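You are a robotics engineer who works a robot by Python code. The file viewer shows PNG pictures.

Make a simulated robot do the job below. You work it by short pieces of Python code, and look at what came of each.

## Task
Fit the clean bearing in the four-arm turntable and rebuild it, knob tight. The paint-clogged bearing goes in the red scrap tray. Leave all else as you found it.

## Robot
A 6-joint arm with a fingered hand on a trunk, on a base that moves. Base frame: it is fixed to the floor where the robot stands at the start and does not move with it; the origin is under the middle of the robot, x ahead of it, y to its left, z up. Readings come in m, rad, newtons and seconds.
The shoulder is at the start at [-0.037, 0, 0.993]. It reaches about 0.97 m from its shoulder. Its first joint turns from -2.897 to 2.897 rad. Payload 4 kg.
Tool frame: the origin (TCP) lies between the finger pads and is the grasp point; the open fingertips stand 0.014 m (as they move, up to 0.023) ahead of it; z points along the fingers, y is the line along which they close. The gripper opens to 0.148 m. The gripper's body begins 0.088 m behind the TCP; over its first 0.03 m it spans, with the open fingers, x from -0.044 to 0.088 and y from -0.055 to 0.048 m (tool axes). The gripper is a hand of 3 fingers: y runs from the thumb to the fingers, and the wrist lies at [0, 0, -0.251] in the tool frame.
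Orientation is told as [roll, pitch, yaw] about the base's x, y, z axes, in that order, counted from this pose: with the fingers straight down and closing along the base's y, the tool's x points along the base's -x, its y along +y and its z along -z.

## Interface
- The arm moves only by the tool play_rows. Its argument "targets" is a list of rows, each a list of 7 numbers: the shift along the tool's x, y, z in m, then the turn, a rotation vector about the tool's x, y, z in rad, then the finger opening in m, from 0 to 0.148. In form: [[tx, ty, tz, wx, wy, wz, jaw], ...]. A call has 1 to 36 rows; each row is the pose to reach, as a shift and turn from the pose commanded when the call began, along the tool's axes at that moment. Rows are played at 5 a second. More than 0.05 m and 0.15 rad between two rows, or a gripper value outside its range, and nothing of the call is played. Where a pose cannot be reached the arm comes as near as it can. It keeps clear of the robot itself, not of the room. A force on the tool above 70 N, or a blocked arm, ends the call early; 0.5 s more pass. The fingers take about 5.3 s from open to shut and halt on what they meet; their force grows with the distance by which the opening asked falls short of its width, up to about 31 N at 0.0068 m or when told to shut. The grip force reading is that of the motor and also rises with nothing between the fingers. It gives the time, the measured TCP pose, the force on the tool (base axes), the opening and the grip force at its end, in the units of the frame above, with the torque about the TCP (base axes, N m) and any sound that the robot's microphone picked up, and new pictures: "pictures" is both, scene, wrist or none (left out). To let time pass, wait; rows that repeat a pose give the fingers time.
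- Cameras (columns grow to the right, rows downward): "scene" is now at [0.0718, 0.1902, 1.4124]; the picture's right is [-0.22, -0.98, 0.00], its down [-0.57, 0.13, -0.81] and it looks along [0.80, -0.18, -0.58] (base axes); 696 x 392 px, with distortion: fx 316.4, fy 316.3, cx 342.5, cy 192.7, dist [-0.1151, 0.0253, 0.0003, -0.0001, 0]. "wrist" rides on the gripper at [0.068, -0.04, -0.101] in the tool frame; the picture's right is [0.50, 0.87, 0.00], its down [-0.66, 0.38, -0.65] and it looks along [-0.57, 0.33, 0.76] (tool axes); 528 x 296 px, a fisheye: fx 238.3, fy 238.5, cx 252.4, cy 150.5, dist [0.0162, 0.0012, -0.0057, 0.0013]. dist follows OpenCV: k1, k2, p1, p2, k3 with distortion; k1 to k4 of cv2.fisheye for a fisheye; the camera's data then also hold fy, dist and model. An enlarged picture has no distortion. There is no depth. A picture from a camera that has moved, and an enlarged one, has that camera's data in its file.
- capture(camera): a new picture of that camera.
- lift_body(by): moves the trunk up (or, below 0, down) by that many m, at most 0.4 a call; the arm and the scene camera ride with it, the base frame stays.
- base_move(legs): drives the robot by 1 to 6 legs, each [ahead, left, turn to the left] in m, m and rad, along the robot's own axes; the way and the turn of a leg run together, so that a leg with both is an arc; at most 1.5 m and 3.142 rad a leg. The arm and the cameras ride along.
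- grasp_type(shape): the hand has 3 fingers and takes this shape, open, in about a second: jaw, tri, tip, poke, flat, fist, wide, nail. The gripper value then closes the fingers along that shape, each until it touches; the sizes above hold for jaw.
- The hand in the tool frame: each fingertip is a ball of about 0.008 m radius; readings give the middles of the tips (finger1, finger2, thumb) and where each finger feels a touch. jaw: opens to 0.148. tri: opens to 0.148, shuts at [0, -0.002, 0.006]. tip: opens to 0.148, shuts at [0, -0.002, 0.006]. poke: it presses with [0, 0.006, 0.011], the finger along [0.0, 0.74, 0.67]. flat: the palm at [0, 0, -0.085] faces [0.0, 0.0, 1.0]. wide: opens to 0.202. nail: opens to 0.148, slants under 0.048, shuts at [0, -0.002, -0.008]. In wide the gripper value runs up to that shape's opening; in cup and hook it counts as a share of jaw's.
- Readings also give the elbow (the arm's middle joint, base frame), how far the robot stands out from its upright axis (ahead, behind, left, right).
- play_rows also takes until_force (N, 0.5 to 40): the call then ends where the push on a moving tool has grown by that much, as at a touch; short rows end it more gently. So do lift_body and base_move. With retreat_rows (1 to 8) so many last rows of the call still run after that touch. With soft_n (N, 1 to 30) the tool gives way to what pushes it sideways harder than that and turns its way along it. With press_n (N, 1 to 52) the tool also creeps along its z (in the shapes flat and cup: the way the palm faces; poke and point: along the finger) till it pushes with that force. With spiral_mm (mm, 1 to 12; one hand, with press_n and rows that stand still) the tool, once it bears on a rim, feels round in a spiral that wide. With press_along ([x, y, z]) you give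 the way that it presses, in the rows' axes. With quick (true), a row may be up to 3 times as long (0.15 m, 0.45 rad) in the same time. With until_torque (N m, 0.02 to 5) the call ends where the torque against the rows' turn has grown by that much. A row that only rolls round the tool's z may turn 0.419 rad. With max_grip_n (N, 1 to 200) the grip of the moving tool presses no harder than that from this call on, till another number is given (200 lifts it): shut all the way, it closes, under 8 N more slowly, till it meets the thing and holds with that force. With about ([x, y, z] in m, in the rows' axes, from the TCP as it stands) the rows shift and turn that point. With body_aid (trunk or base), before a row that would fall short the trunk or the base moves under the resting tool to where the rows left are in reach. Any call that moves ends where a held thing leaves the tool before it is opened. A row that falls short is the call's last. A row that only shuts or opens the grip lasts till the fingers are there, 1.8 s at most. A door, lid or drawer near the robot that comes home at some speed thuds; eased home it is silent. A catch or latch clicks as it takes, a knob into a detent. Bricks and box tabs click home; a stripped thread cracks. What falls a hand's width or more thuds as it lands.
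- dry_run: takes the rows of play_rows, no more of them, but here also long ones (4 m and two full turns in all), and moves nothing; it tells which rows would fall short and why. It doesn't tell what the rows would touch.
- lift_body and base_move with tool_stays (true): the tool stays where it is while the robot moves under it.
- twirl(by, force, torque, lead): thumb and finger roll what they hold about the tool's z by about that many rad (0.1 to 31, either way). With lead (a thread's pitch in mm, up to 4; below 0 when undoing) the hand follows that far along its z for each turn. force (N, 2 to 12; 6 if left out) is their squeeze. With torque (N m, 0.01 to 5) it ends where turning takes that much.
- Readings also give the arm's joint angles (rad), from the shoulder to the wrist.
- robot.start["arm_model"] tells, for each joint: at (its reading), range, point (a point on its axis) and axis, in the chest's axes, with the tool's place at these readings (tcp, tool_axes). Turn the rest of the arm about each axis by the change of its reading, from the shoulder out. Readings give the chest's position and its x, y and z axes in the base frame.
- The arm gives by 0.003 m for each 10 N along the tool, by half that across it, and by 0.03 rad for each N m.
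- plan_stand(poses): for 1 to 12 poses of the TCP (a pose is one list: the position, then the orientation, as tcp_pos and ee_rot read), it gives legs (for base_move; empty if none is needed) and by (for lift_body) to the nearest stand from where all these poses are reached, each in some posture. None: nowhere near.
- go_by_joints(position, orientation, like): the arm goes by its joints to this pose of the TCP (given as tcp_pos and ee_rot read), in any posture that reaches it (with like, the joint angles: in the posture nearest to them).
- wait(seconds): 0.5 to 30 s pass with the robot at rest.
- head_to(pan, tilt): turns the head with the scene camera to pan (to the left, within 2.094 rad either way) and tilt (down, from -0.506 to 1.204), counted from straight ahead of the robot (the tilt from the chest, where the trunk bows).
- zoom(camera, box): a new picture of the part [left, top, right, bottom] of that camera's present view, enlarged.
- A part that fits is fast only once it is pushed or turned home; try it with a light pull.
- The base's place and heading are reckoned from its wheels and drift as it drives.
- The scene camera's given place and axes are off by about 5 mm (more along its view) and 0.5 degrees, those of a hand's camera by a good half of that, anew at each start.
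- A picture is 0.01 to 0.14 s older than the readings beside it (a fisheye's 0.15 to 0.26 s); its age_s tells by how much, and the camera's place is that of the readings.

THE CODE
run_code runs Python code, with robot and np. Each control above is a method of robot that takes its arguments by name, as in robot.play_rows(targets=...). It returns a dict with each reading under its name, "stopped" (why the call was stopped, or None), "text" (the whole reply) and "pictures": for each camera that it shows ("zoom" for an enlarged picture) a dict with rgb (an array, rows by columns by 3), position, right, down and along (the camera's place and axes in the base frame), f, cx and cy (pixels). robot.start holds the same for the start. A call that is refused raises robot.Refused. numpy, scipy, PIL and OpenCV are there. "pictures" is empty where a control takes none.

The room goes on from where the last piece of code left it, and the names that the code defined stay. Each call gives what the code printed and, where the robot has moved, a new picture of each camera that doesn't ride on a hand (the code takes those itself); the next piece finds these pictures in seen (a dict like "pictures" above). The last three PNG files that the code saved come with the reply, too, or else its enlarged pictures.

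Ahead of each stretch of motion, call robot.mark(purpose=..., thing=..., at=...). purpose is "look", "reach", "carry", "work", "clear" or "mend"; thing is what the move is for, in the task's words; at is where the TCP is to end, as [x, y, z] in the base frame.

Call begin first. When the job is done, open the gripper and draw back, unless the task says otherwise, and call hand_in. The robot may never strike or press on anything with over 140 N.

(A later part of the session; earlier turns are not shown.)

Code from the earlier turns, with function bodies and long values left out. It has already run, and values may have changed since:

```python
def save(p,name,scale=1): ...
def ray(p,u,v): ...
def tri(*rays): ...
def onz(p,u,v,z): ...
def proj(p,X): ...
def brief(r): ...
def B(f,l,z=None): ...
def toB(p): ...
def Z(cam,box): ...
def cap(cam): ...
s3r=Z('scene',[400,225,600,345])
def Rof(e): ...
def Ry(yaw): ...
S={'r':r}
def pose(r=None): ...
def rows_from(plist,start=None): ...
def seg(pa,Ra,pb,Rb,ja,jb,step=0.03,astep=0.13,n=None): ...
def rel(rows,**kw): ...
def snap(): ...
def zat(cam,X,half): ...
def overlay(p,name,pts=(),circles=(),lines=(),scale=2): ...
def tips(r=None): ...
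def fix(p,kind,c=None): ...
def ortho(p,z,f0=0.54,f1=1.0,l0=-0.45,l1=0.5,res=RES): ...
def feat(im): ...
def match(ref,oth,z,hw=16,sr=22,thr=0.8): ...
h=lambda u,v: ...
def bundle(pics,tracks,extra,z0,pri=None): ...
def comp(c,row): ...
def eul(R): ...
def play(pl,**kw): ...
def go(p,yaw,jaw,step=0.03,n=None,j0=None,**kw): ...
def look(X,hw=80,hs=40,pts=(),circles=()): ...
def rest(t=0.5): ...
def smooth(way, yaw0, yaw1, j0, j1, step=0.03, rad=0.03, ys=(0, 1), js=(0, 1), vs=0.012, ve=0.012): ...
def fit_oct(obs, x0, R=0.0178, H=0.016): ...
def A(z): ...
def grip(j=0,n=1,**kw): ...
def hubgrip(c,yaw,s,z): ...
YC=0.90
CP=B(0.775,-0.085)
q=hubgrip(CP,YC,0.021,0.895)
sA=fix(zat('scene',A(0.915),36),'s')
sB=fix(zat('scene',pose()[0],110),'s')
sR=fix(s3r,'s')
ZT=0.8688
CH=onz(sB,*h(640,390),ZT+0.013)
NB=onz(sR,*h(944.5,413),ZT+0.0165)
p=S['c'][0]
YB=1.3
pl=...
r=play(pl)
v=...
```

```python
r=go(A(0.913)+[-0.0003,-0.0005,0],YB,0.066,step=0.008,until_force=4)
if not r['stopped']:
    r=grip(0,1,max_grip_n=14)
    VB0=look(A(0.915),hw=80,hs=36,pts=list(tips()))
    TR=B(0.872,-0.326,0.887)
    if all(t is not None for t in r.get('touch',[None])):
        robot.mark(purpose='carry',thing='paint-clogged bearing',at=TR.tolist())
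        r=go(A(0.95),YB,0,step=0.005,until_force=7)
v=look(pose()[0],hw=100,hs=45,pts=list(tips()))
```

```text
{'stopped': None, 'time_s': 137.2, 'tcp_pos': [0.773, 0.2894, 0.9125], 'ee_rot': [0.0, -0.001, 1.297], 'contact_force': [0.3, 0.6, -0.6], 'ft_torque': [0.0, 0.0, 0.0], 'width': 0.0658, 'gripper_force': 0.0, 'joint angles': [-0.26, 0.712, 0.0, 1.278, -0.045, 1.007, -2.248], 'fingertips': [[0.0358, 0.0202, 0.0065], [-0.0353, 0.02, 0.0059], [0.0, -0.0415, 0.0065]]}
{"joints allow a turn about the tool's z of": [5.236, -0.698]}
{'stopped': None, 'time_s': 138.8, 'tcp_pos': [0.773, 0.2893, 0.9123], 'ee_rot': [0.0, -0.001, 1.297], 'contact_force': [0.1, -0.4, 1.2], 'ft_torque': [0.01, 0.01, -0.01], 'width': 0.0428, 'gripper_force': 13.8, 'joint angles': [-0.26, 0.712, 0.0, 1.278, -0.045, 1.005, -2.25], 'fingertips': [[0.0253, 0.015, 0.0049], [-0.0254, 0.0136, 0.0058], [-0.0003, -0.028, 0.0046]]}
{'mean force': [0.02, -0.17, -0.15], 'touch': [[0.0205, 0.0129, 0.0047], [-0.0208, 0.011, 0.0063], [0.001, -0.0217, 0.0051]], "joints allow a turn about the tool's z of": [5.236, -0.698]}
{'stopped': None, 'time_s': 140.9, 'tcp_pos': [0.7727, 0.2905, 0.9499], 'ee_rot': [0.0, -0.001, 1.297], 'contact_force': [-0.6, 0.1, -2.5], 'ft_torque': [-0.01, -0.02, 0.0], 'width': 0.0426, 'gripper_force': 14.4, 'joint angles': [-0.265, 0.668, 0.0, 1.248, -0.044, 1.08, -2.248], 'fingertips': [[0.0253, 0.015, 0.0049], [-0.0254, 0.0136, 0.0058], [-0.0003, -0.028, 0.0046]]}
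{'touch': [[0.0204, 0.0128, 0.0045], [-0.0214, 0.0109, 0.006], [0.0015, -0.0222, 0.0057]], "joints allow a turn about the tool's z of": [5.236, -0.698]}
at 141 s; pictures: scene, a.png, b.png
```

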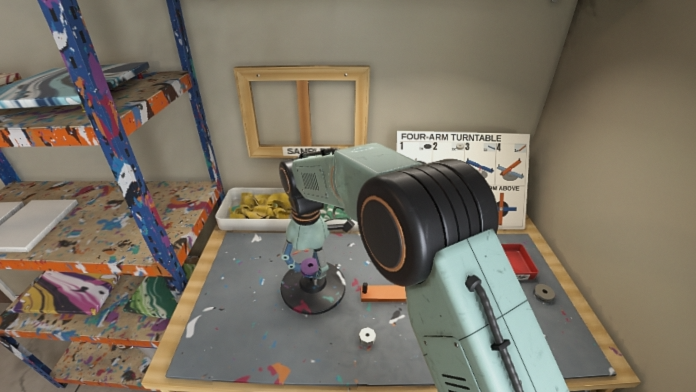

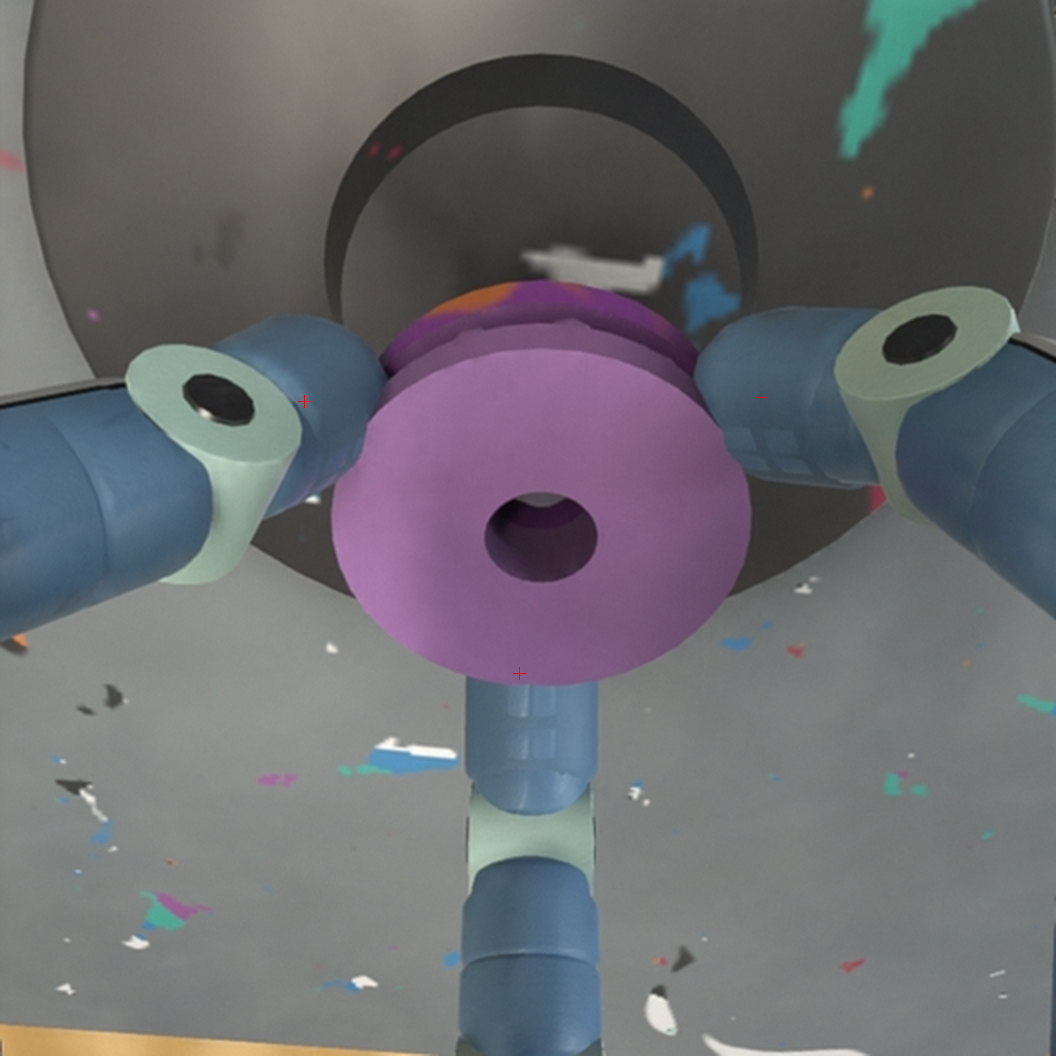

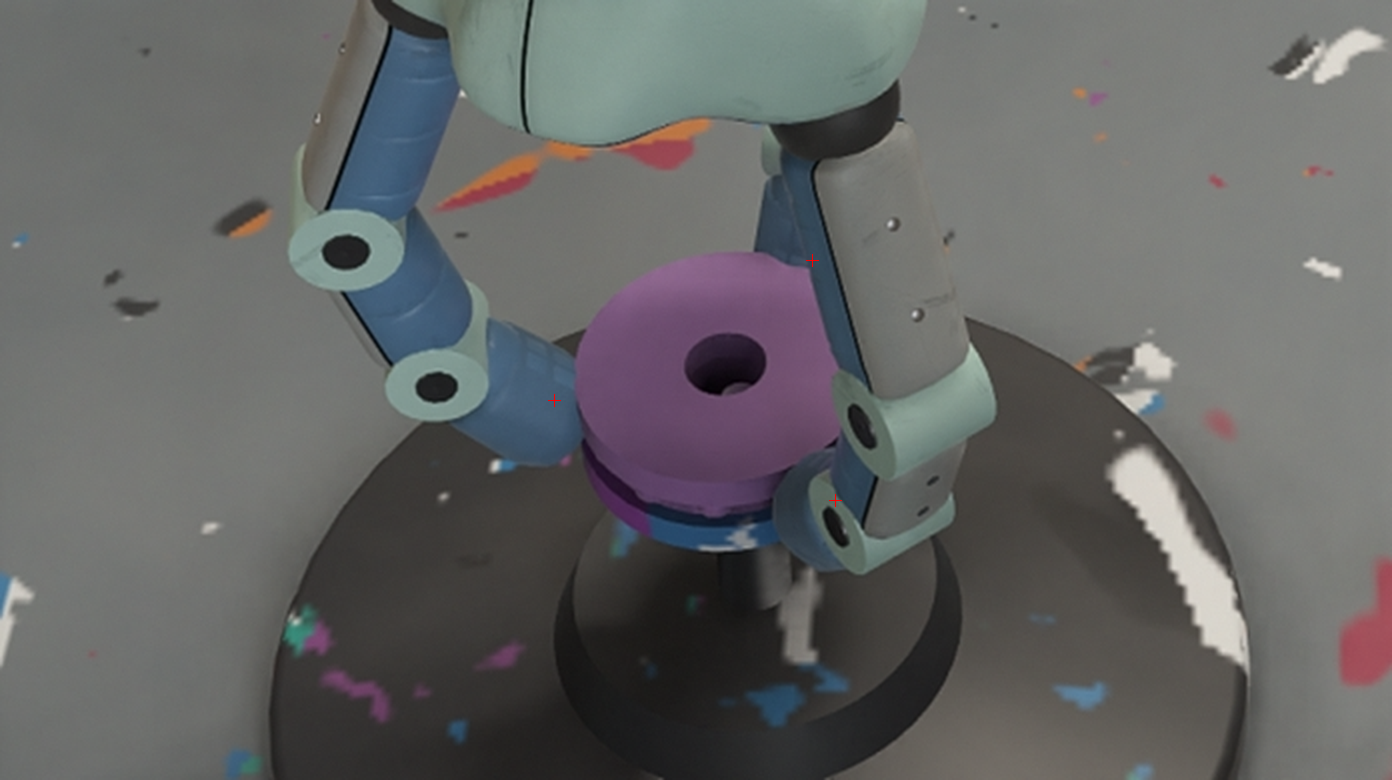

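```python
VB1=v
p=S['c'][0];TR=B(0.864,-0.3265,0.887);YT=-0.408
pl=smooth([p,A(0.995),[TR[0],TR[1],0.97],[TR[0],TR[1],0.922]],YB,YT,0,0,ys=(0.08,0.9),rad=0.025,vs=0.007,ve=0.008,step=0.035)
print(len(pl),robot.dry_run(targets=rows_from(pl,S['c']))['text'])
r=play(pl)
p=pose()[0]
v=dict(r=r,w=fix(Z('wrist',[60,0,450,296]),'w'));v['sk']=fix(zat('scene',p,60),'s')
rim=[B(f,l,0.895) for f,l in [(0.821,-0.263),(0.929,-0.263),(0.929,-0.39),(0.821,-0.39),(0.821,-0.263)]]
overlay(v['w'],'a.png',lines=[rim],pts=[[p[0],p[1],0.895]]);overlay(v['sk'],'b.png',lines=[rim])
```

```text
21 every row is in reach
fingertips at the last pose, as now bent (base frame): [[0.879, -0.201, 0.918], [0.924, -0.222, 0.917], [0.885, -0.251, 0.918]]
{'stopped': None, 'time_s': 145.5, 'tcp_pos': [0.8954, -0.2265, 0.9222], 'ee_rot': [-0.005, -0.003, -0.406], 'contact_force': [-0.3, 0.6, -2.1], 'ft_torque': [0.01, 0.0, -0.02], 'width': 0.0424, 'gripper_force': 14.0, 'joint angles': [0.611, 0.834, 0.0, 1.047, 0.093, 1.134, -1.468], 'fingertips': [[0.026, 0.0136, 0.0063], [-0.0247, 0.0135, 0.0052], [-0.0003, -0.028, 0.0046]]}
{'touch': [[0.0212, 0.0119, 0.0059], [-0.02, 0.0109, 0.005], [0.001, -0.0228, 0.0053]], "joints allow a turn about the tool's z of": [4.363, -1.396]}
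at 146 s; pictures: scene, a.png, b.png
```

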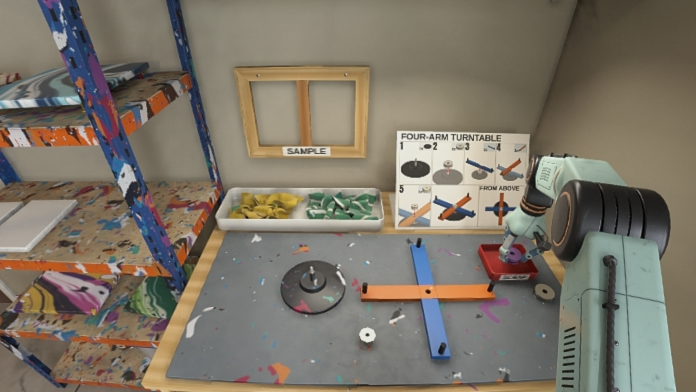

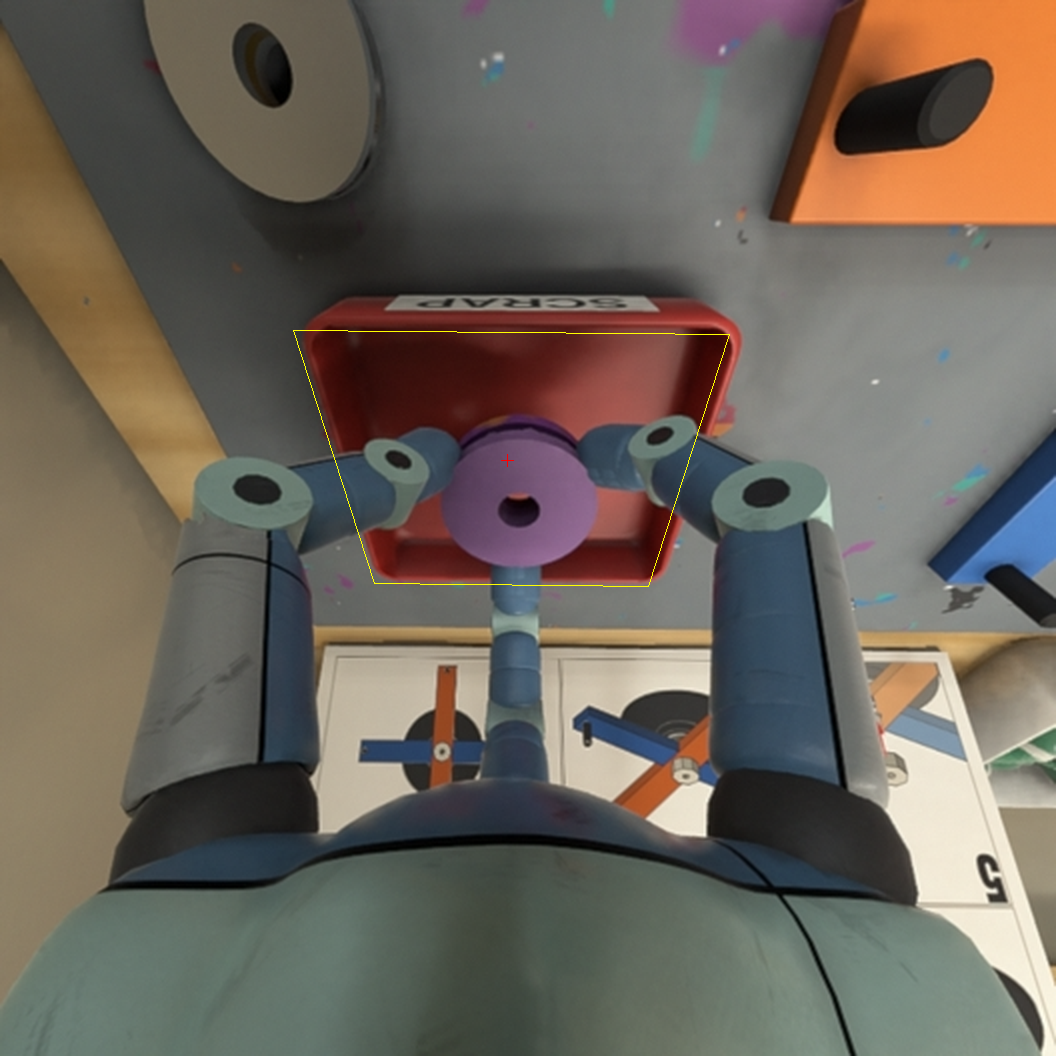

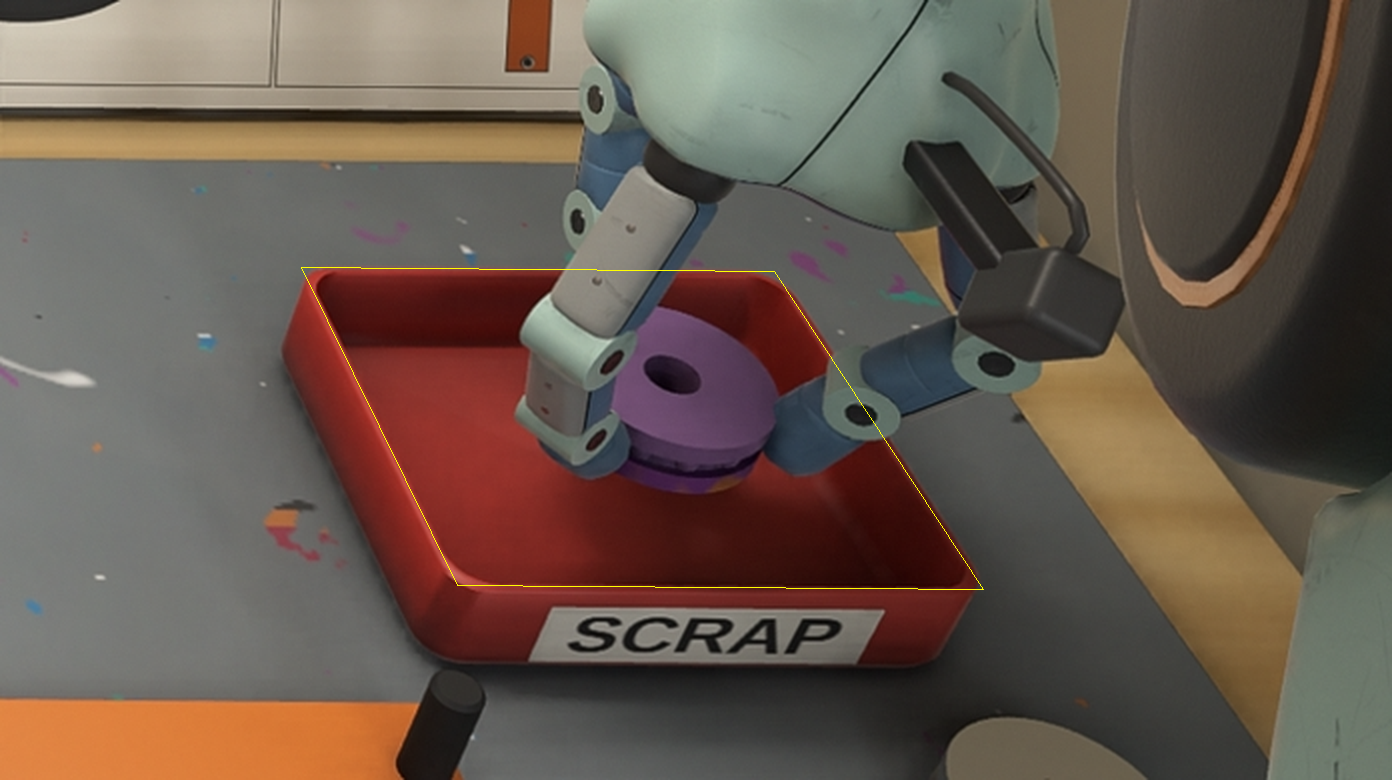

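```python
print(onz(v['w'],*h(262,66),0.8853),NB)
TR=B(0.863,-0.324,0.887)
r=play(seg(*S['c'],[TR[0],TR[1],0.895],Ry(YT),0,0,step=0.005)+seg([TR[0],TR[1],0.895],Ry(YT),[TR[0],TR[1],0.881],Ry(YT),0,0,step=0.0025),until_force=3)
p=pose()[0]
v=look(p,hw=140,hs=60)
```

```text
[ 0.8073 -0.2919  0.8853] [ 0.8064 -0.2936  0.8853]
{'stopped': "stopped in row 12: the force on the tool changed by as much as was asked; the commanded pose now lies on the row's line, as far along as the tool got", 'time_s': 148.4, 'tcp_pos': [0.8943, -0.2234, 0.8879], 'ee_rot': [-0.005, -0.003, -0.406], 'contact_force': [0.7, -0.3, 1.4], 'ft_torque': [0.0, 0.03, -0.02], 'width': 0.0426, 'gripper_force': 13.8, 'joint angles': [0.604, 0.873, 0.0, 1.075, 0.096, 1.066, -1.468], 'fingertips': [[0.0254, 0.0132, 0.0054], [-0.0247, 0.0135, 0.0052], [-0.0003, -0.028, 0.0046]]}

{'touch': [[0.0212, 0.0119, 0.0052], [-0.0209, 0.011, 0.0049], [0.0007, -0.023, 0.0051]], "joints allow a turn about the tool's z of": [4.363, -1.396], 'stopped in row 12': "the force on the tool changed by as much as was asked; the commanded pose now lies on the row's line, as far along as the tool got"}
at 148 s; pictures: scene, a.png, b.png
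```

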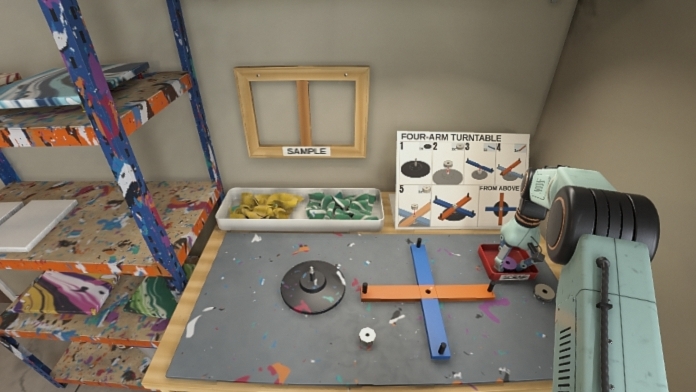

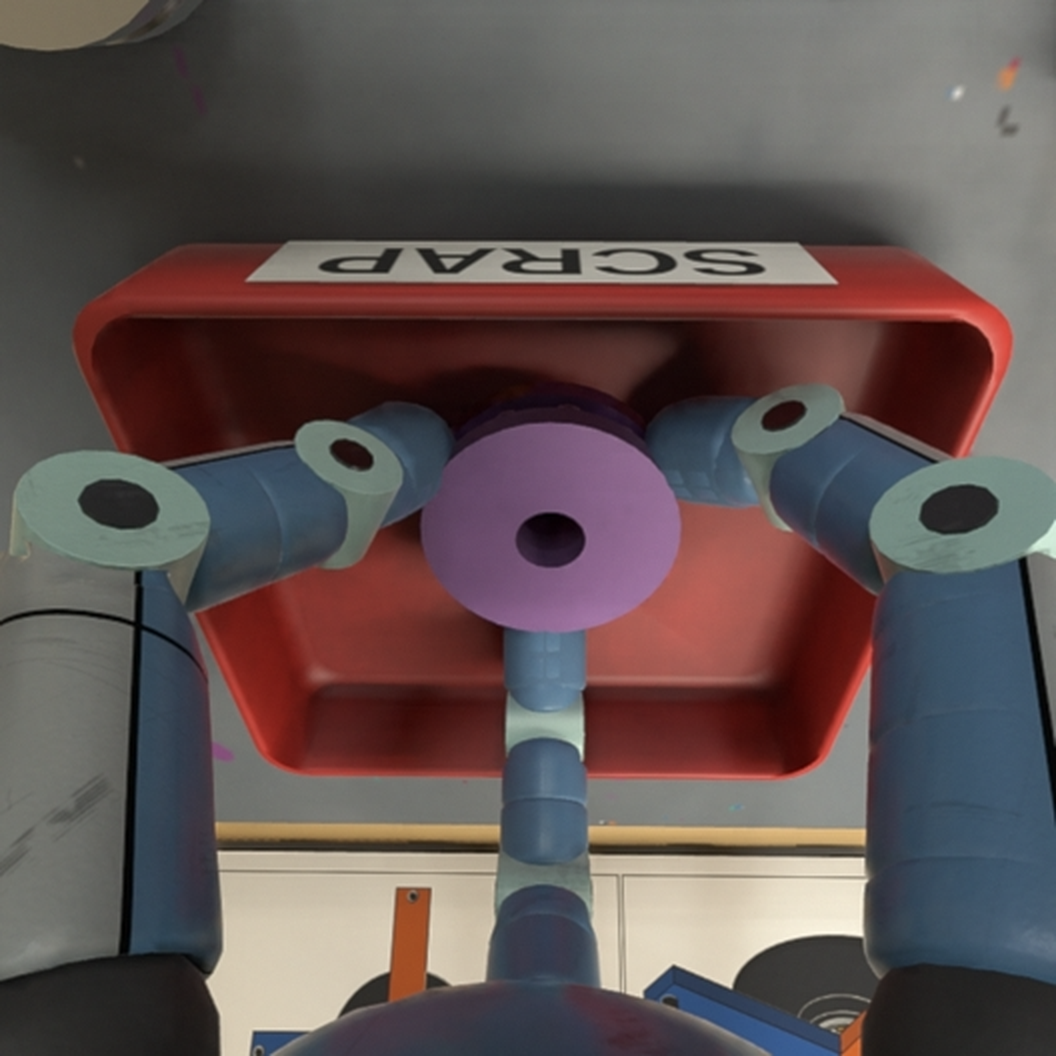

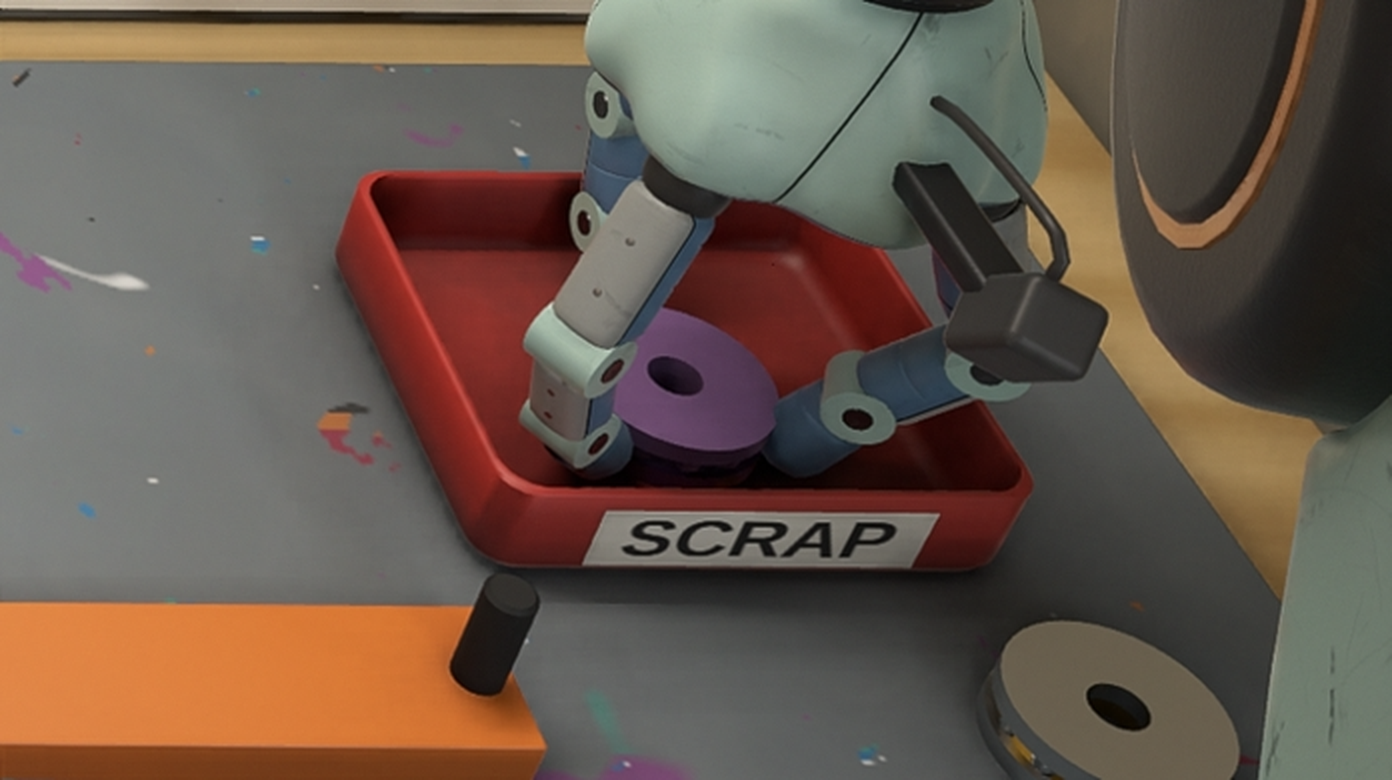

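```python
S['c']=(np.array([TR[0],TR[1],0.8879]),Ry(YT))
robot.mark(purpose='clear',thing='paint-clogged bearing',at=[TR[0],TR[1],0.94])
r=grip(0.054)
NB=np.array([0.8068,-0.2925,0.8845]);YN=-1.456
robot.mark(purpose='reach',thing='clean bearing',at=NB.tolist())
p=S['c'][0]
pl=smooth([p,[p[0],p[1],0.945],[NB[0],NB[1],0.945],[NB[0],NB[1],0.912]],YT,YN,0.054,0.068,ys=(0.2,0.85),js=(0.2,0.8),rad=0.02,vs=0.008,ve=0.008)
r=play(pl)
v=look(NB+[0,0,.01],hw=100,hs=50,pts=[[t[0],t[1],0.8853] for t in tips()]+[[*pose()[0][:2],0.8853]],circles=[([t[0],t[1],0.8853],.009) for t in tips()])
```

```text
{'stopped': None, 'time_s': 149.3, 'tcp_pos': [0.8943, -0.2235, 0.8879], 'ee_rot': [-0.005, -0.003, -0.406], 'contact_force': [0.0, -0.5, 0.1], 'ft_torque': [0.02, -0.03, 0.0], 'width': 0.0518, 'gripper_force': 0.1, 'joint angles': [0.604, 0.871, 0.0, 1.077, 0.094, 1.065, -1.468], 'fingertips': [[0.0289, 0.0166, 0.006], [-0.0288, 0.0168, 0.0062], [-0.0012, -0.0337, 0.0059]]}
{'mean force': [0.14, 0.01, 0.3], "joints allow a turn about the tool's z of": [4.363, -1.396]}
{'stopped': None, 'time_s': 152.4, 'tcp_pos': [0.8068, -0.2924, 0.9124], 'ee_rot': [0.002, -0.003, -1.457], 'contact_force': [1.1, -0.5, -0.5], 'ft_torque': [0.0, -0.03, 0.0], 'width': 0.0675, 'gripper_force': 0.0, 'joint angles': [0.761, 0.686, 0.0, 1.405, 0.126, 0.941, -0.604], 'fingertips': [[0.036, 0.0207, 0.0062], [-0.0355, 0.0212, 0.0058], [0.0004, -0.0428, 0.007]]}
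{"joints allow a turn about the tool's z of": [3.491, -2.269]}
at 152 s; pictures: scene, a.png, b.png
```

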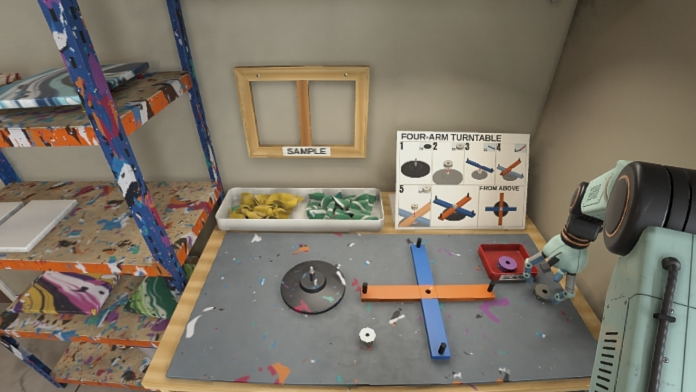

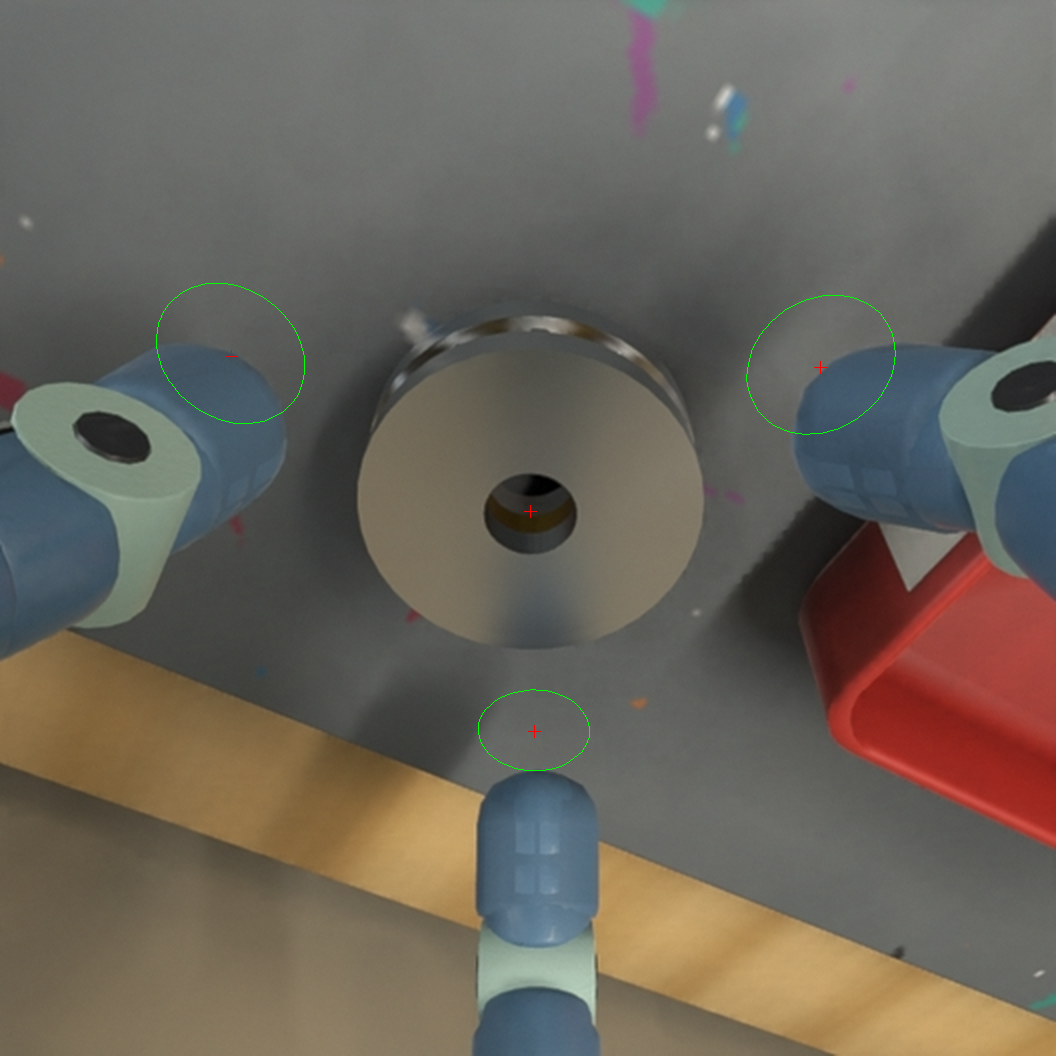

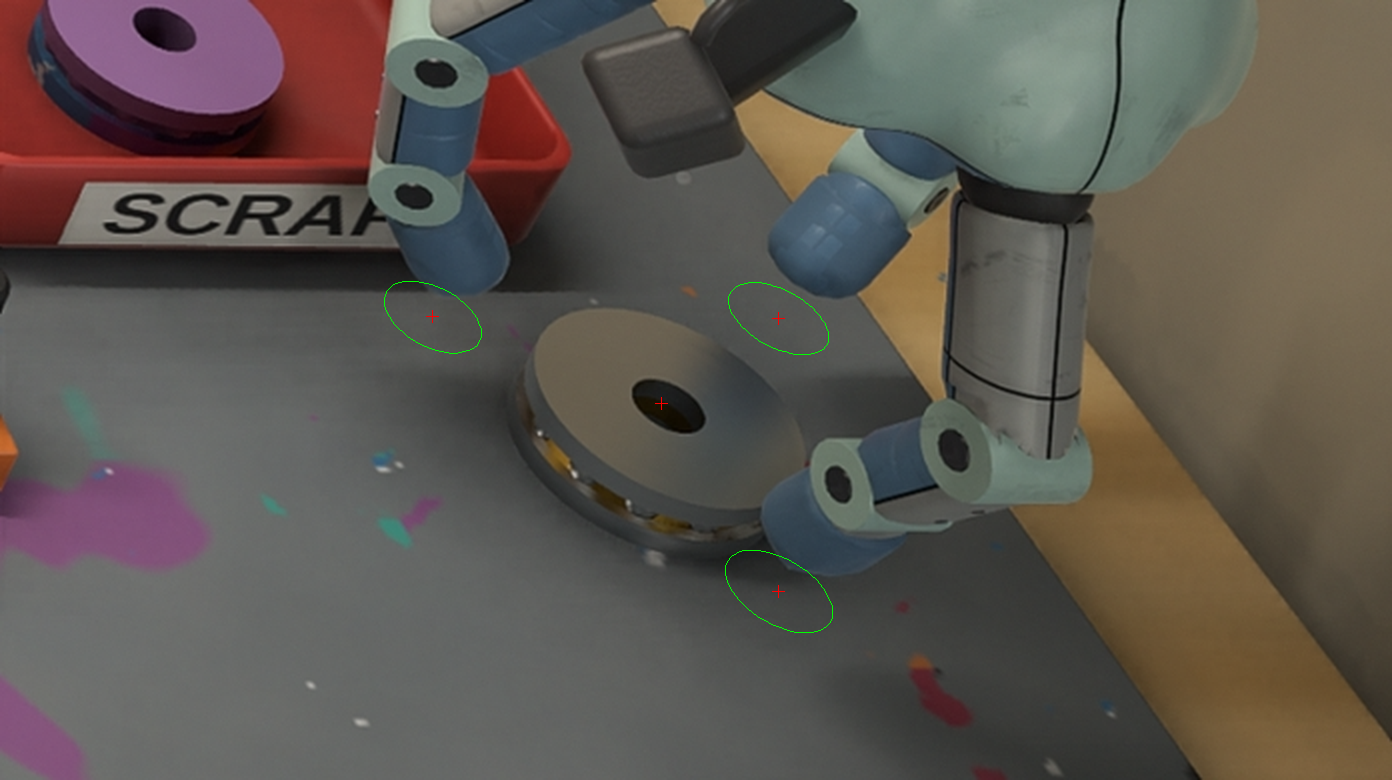

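```python
r=go([NB[0],NB[1]-0.0005,0.8848],YN,0.064,step=0.008,until_force=4)
r=grip(0,1,max_grip_n=14)
v=look(pose()[0],hw=100,hs=50,pts=list(tips())+[pose()[0]])
```

```text
{'stopped': None, 'time_s': 153.8, 'tcp_pos': [0.8065, -0.2931, 0.8844], 'ee_rot': [0.0, -0.003, -1.455], 'contact_force': [-0.1, -0.9, 0.1], 'ft_torque': [-0.02, -0.01, -0.01], 'width': 0.0643, 'gripper_force': 0.0, 'joint angles': [0.757, 0.726, 0.0, 1.414, 0.131, 0.892, -0.609], 'fingertips': [[0.0351, 0.0197, 0.006], [-0.0352, 0.0198, 0.0052], [0.0002, -0.0401, 0.0058]]}
{"joints allow a turn about the tool's z of": [3.491, -2.269]}
{'stopped': None, 'time_s': 155.1, 'tcp_pos': [0.8065, -0.2933, 0.8842], 'ee_rot': [0.002, -0.003, -1.455], 'contact_force': [0.4, -0.2, -0.4], 'ft_torque': [0.0, 0.0, -0.01], 'width': 0.0435, 'gripper_force': 14.4, 'joint angles': [0.757, 0.726, 0.0, 1.415, 0.131, 0.89, -0.609], 'fingertips': [[0.0237, 0.0141, 0.0054], [-0.0256, 0.0152, 0.0059], [-0.0008, -0.0295, 0.0046]]}
{'mean force': [0.03, 0.02, 0.14], 'touch': [[0.0183, 0.0119, 0.0064], [-0.0222, 0.0106, 0.0061], [0.0009, -0.0237, 0.0044]], "joints allow a turn about the tool's z of": [3.491, -2.269]}
at 155 s; pictures: scene, a.png, b.png
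```

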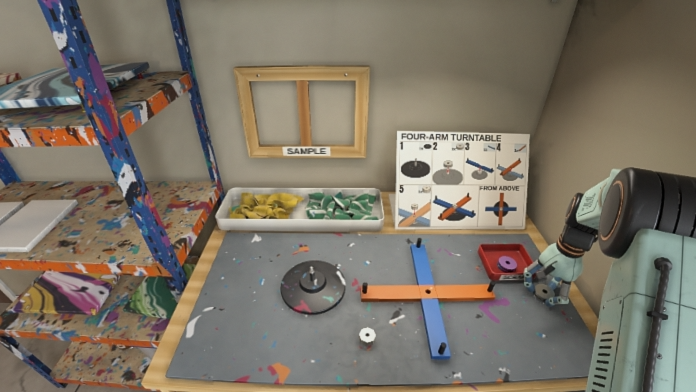

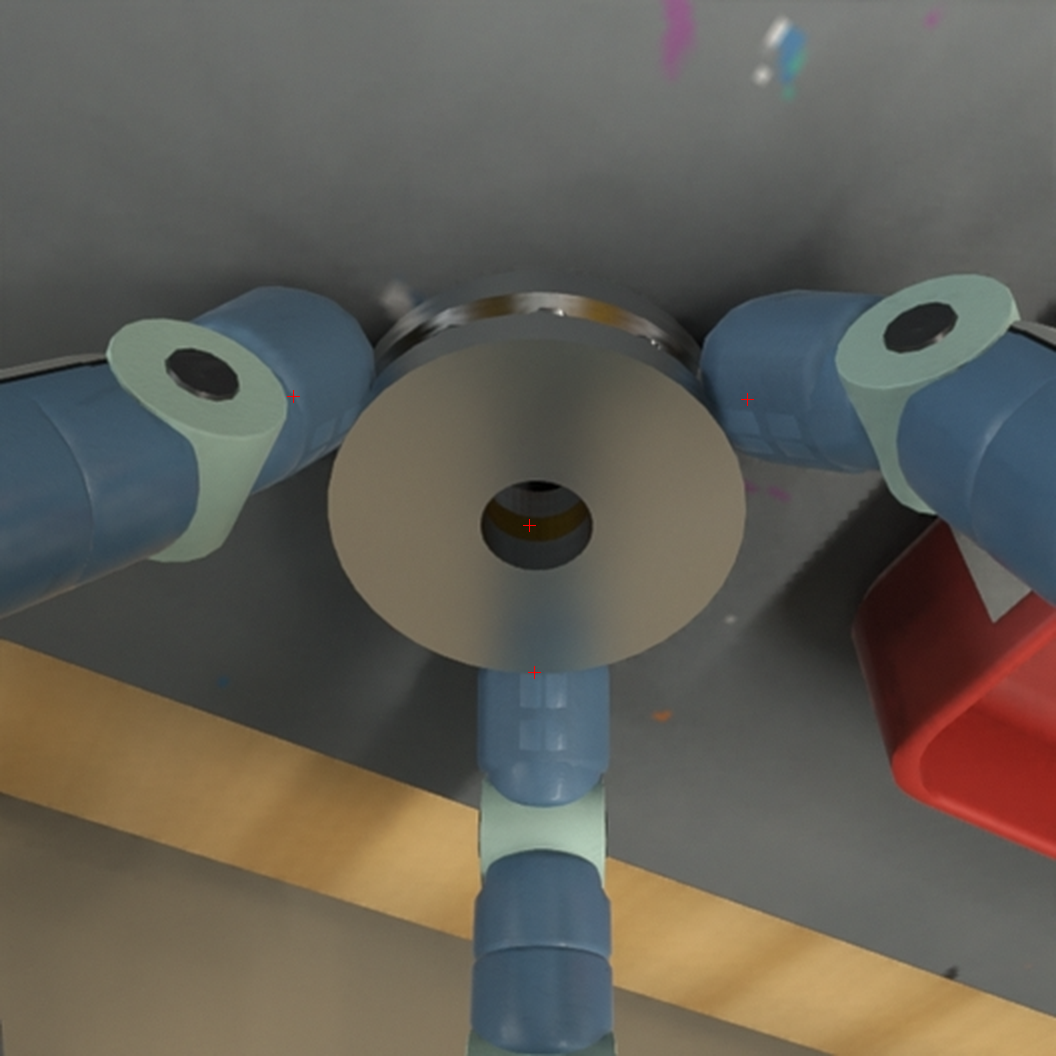

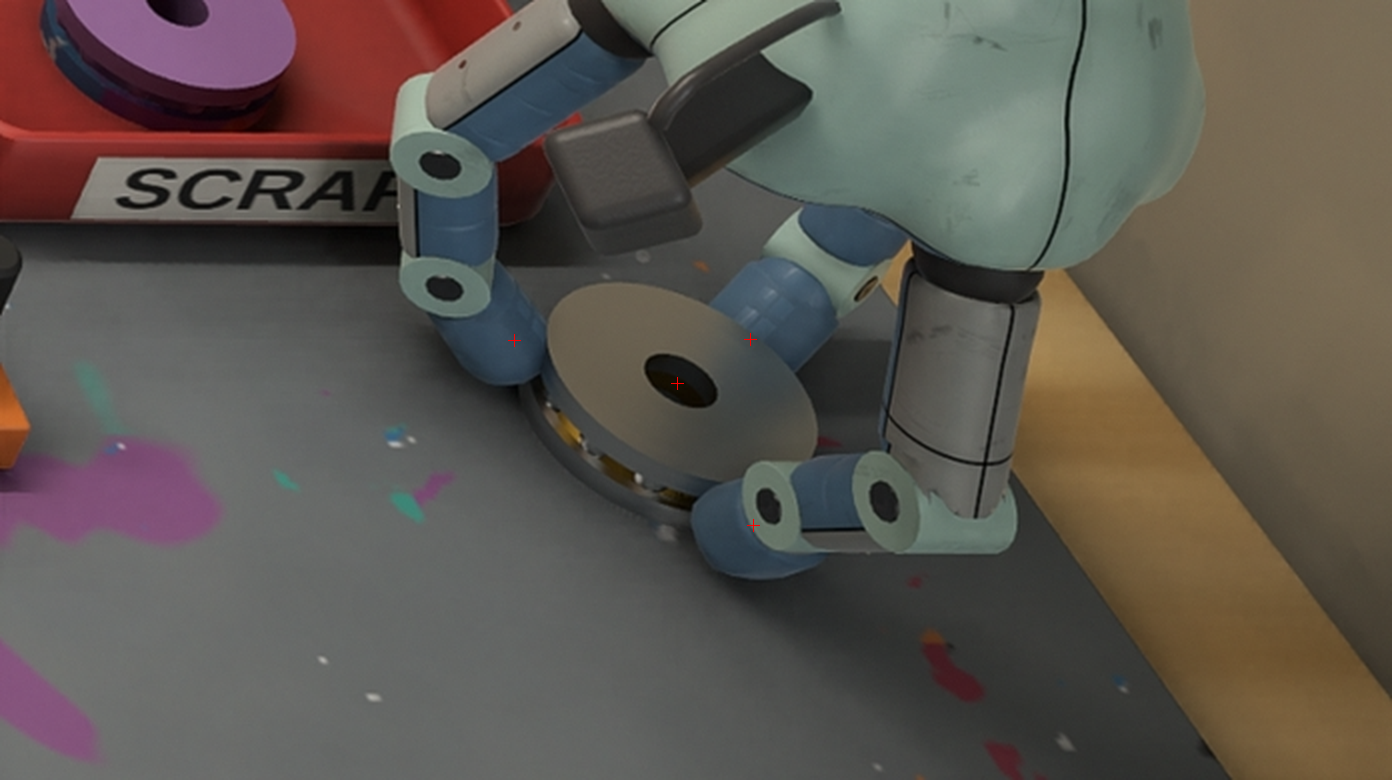

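```python
sS=fix(zat('scene',A(0.92),30),'s');overlay(sS,'c.png',pts=[A(0.942),A(0.897)],circles=[(A(0.897),0.03)])
robot.mark(purpose='carry',thing='clean bearing',at=A(0.9125).tolist())
p=S['c'][0];YS=-2.24
pl=smooth([p,[p[0],p[1],0.965],A(0.995),A(0.964)],YN,YS,0,0,ys=(0.15,0.9),rad=0.04,vs=0.006,ve=0.006,step=0.035)
r=play(pl)
v=look(A(0.95),hw=80,hs=40,pts=[A(0.942),A(0.964)])
```

```text
{'stopped': None, 'time_s': 160.4, 'tcp_pos': [0.7729, 0.2897, 0.9615], 'ee_rot': [0.006, -0.006, -2.238], 'contact_force': [-1.1, -0.4, -1.8], 'ft_torque': [0.0, -0.01, -0.01], 'width': 0.0437, 'gripper_force': 13.7, 'joint angles': [-0.267, 0.656, 0.0, 1.23, -0.049, 1.114, 1.293], 'fingertips': [[0.0243, 0.0136, 0.005], [-0.0251, 0.014, 0.006], [-0.0008, -0.0295, 0.0046]]}
{'touch': [[0.0198, 0.012, 0.0057], [-0.0224, 0.0113, 0.0053], [0.0007, -0.0244, 0.0055]], "joints allow a turn about the tool's z of": [1.571, -4.189]}
at 160 s; pictures: scene, c.png, a.png, b.png
```

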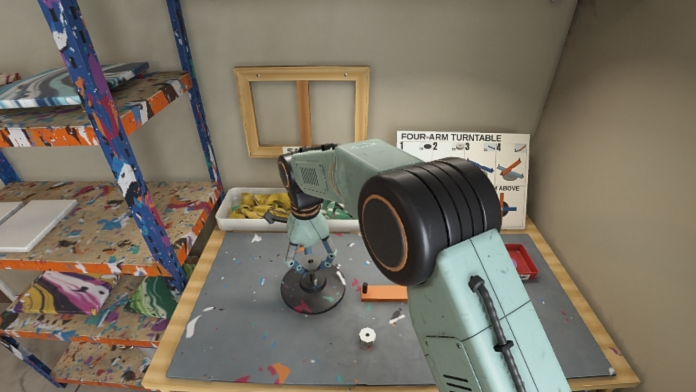

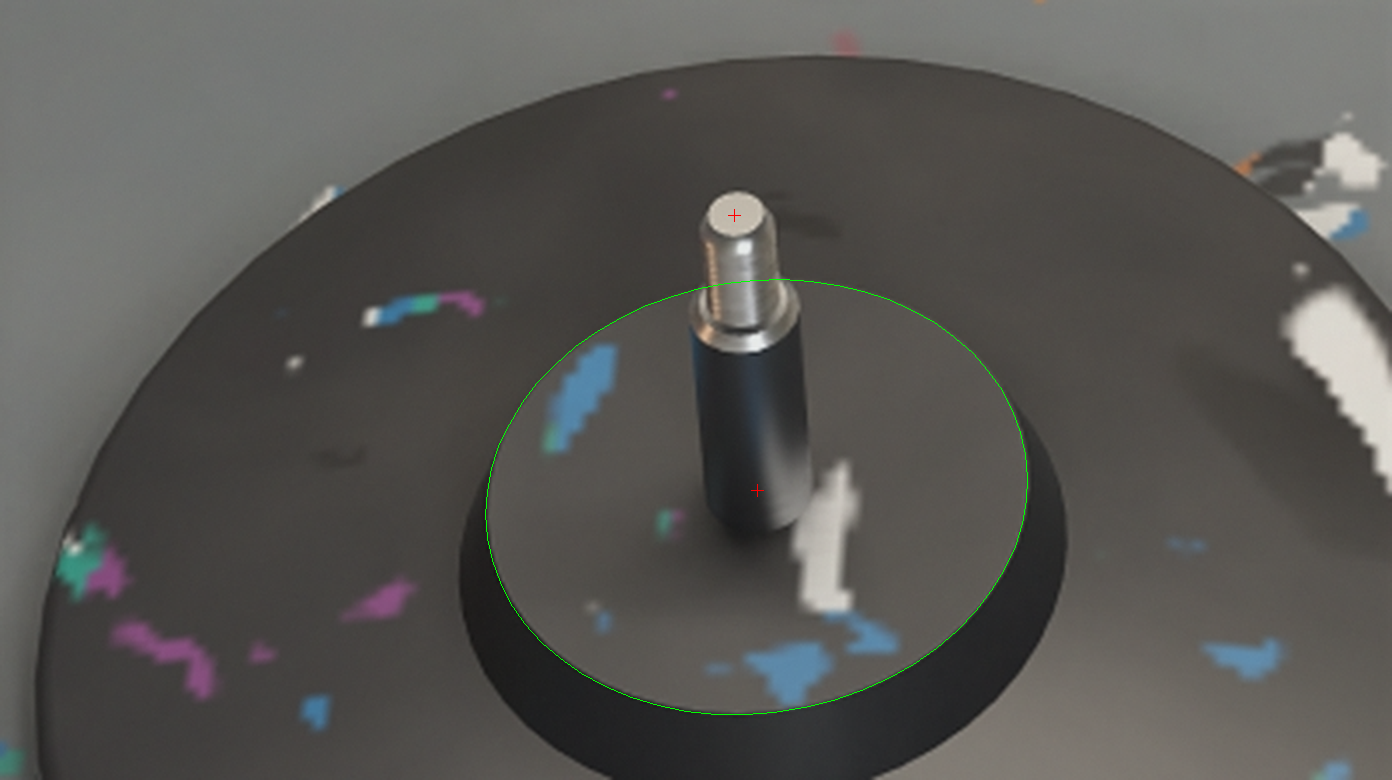

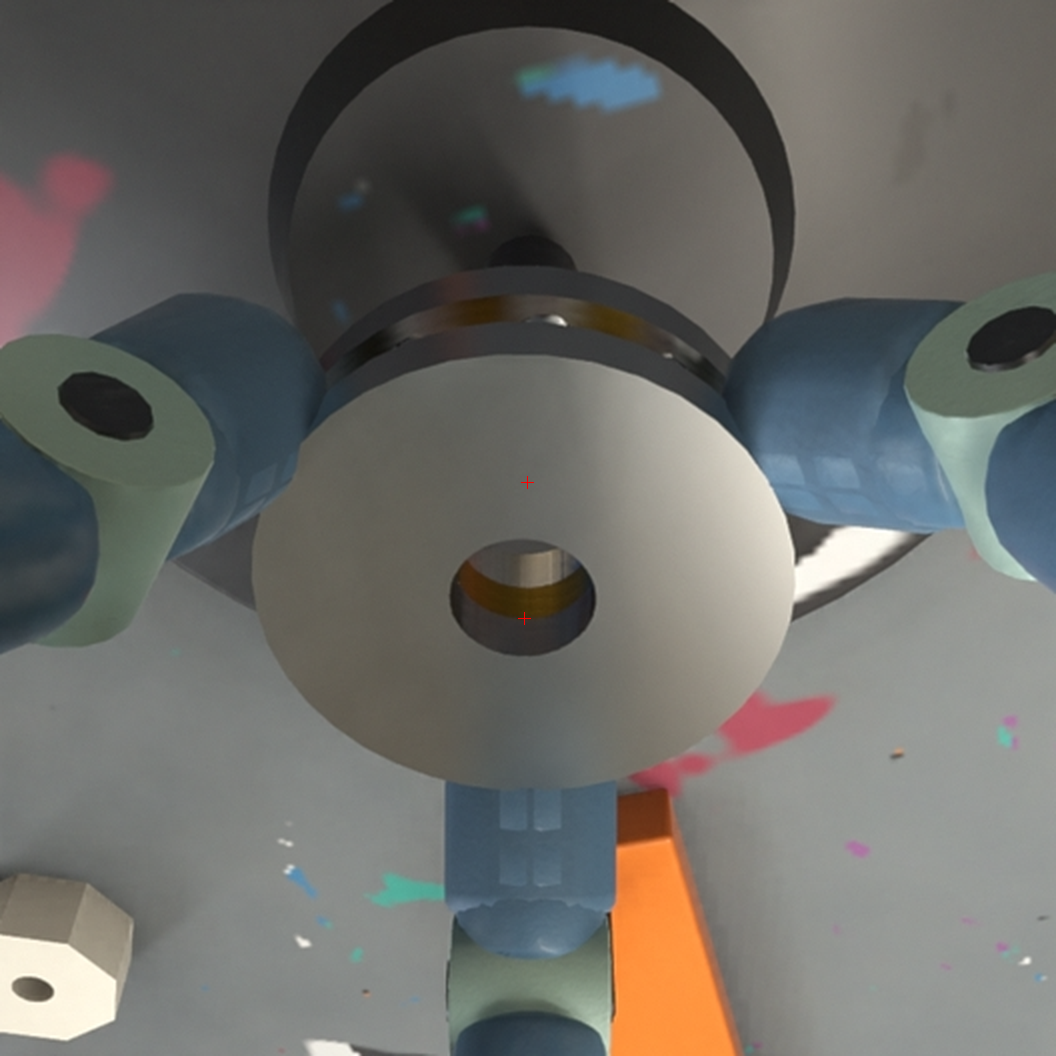

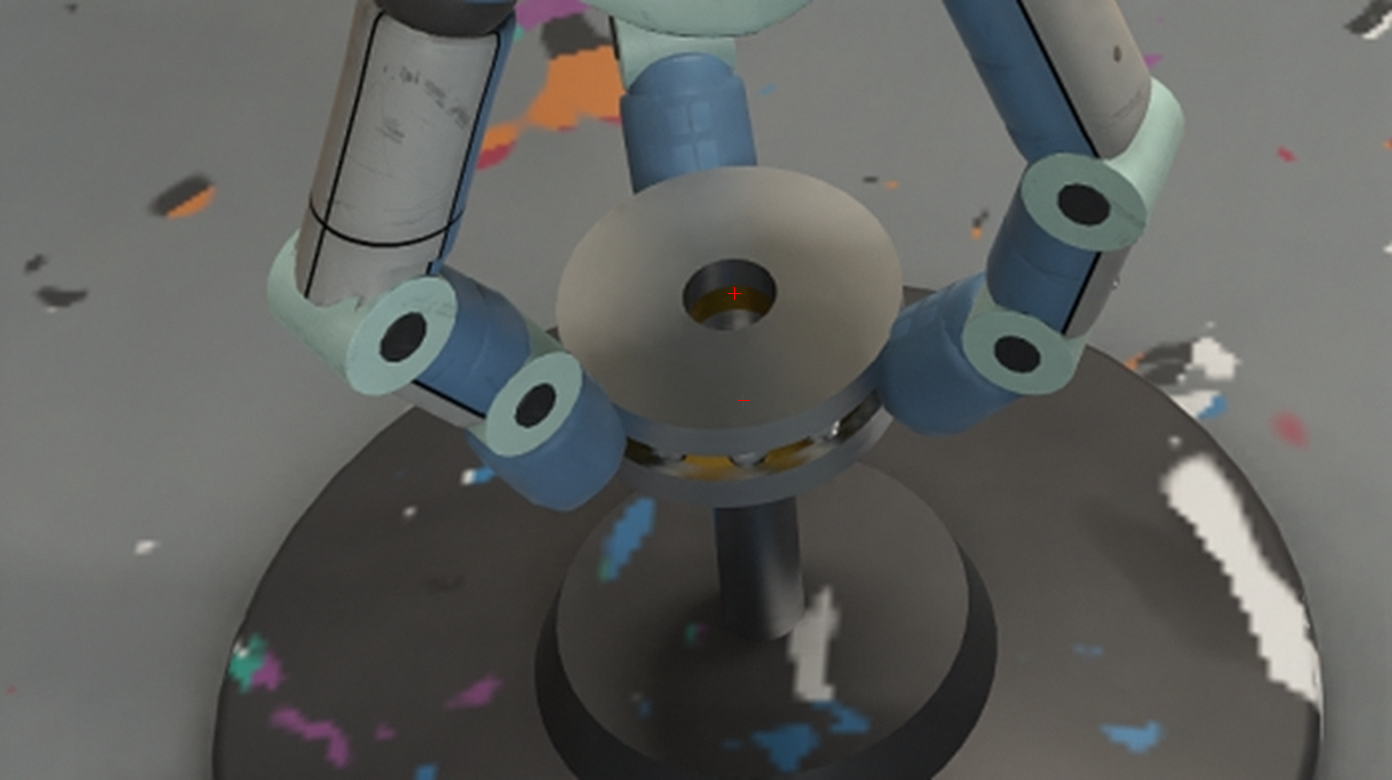

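```python
print(tri(ray(v['fw'],*h(523,597)),ray(v['fs'],*h(729.5,294))))
d=np.array([0.0002,-0.0008,0])
r=play(seg(*S['c'],A(0.95)+d,Ry(YS),0,0,n=3)+seg(A(0.95)+d,Ry(YS),A(0.92)+d,Ry(YS),0,0,step=0.004)+seg(A(0.92)+d,Ry(YS),A(0.908)+d,Ry(YS),0,0,step=0.002),until_force=7)
v=look(A(0.915),hw=80,hs=36,pts=[A(0.942),A(0.9137)],circles=[(A(0.9137),0.024)])
```

```text
(array([0.7727, 0.2911, 0.9629]), [0.0004251234205841057, 0.00042512342058389916])
{'stopped': "stopped in row 18: the force on the tool changed by as much as was asked; the commanded pose now lies on the row's line, as far along as the tool got", 'time_s': 164.5, 'tcp_pos': [0.7735, 0.2899, 0.9131], 'ee_rot': [0.002, -0.005, -2.237], 'contact_force': [0.1, -1.6, 2.2], 'ft_torque': [0.06, 0.07, -0.01], 'width': 0.0436, 'gripper_force': 14.4, 'joint angles': [-0.262, 0.717, 0.0, 1.271, -0.049, 1.012, 1.292], 'fingertips': [[0.0243, 0.0136, 0.005], [-0.0256, 0.0144, 0.0052], [-0.0008, -0.0295, 0.0046]]}

{'touch': [[0.0184, 0.0128, 0.0051], [-0.0218, 0.0103, 0.0049], [0.0016, -0.0239, 0.0048]], "joints allow a turn about the tool's z of": [1.571, -4.189], 'stopped in row 18': "the force on the tool changed by as much as was asked; the commanded pose now lies on the row's line, as far along as the tool got"}
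at 164 s; pictures: scene, a.png, b.png
```

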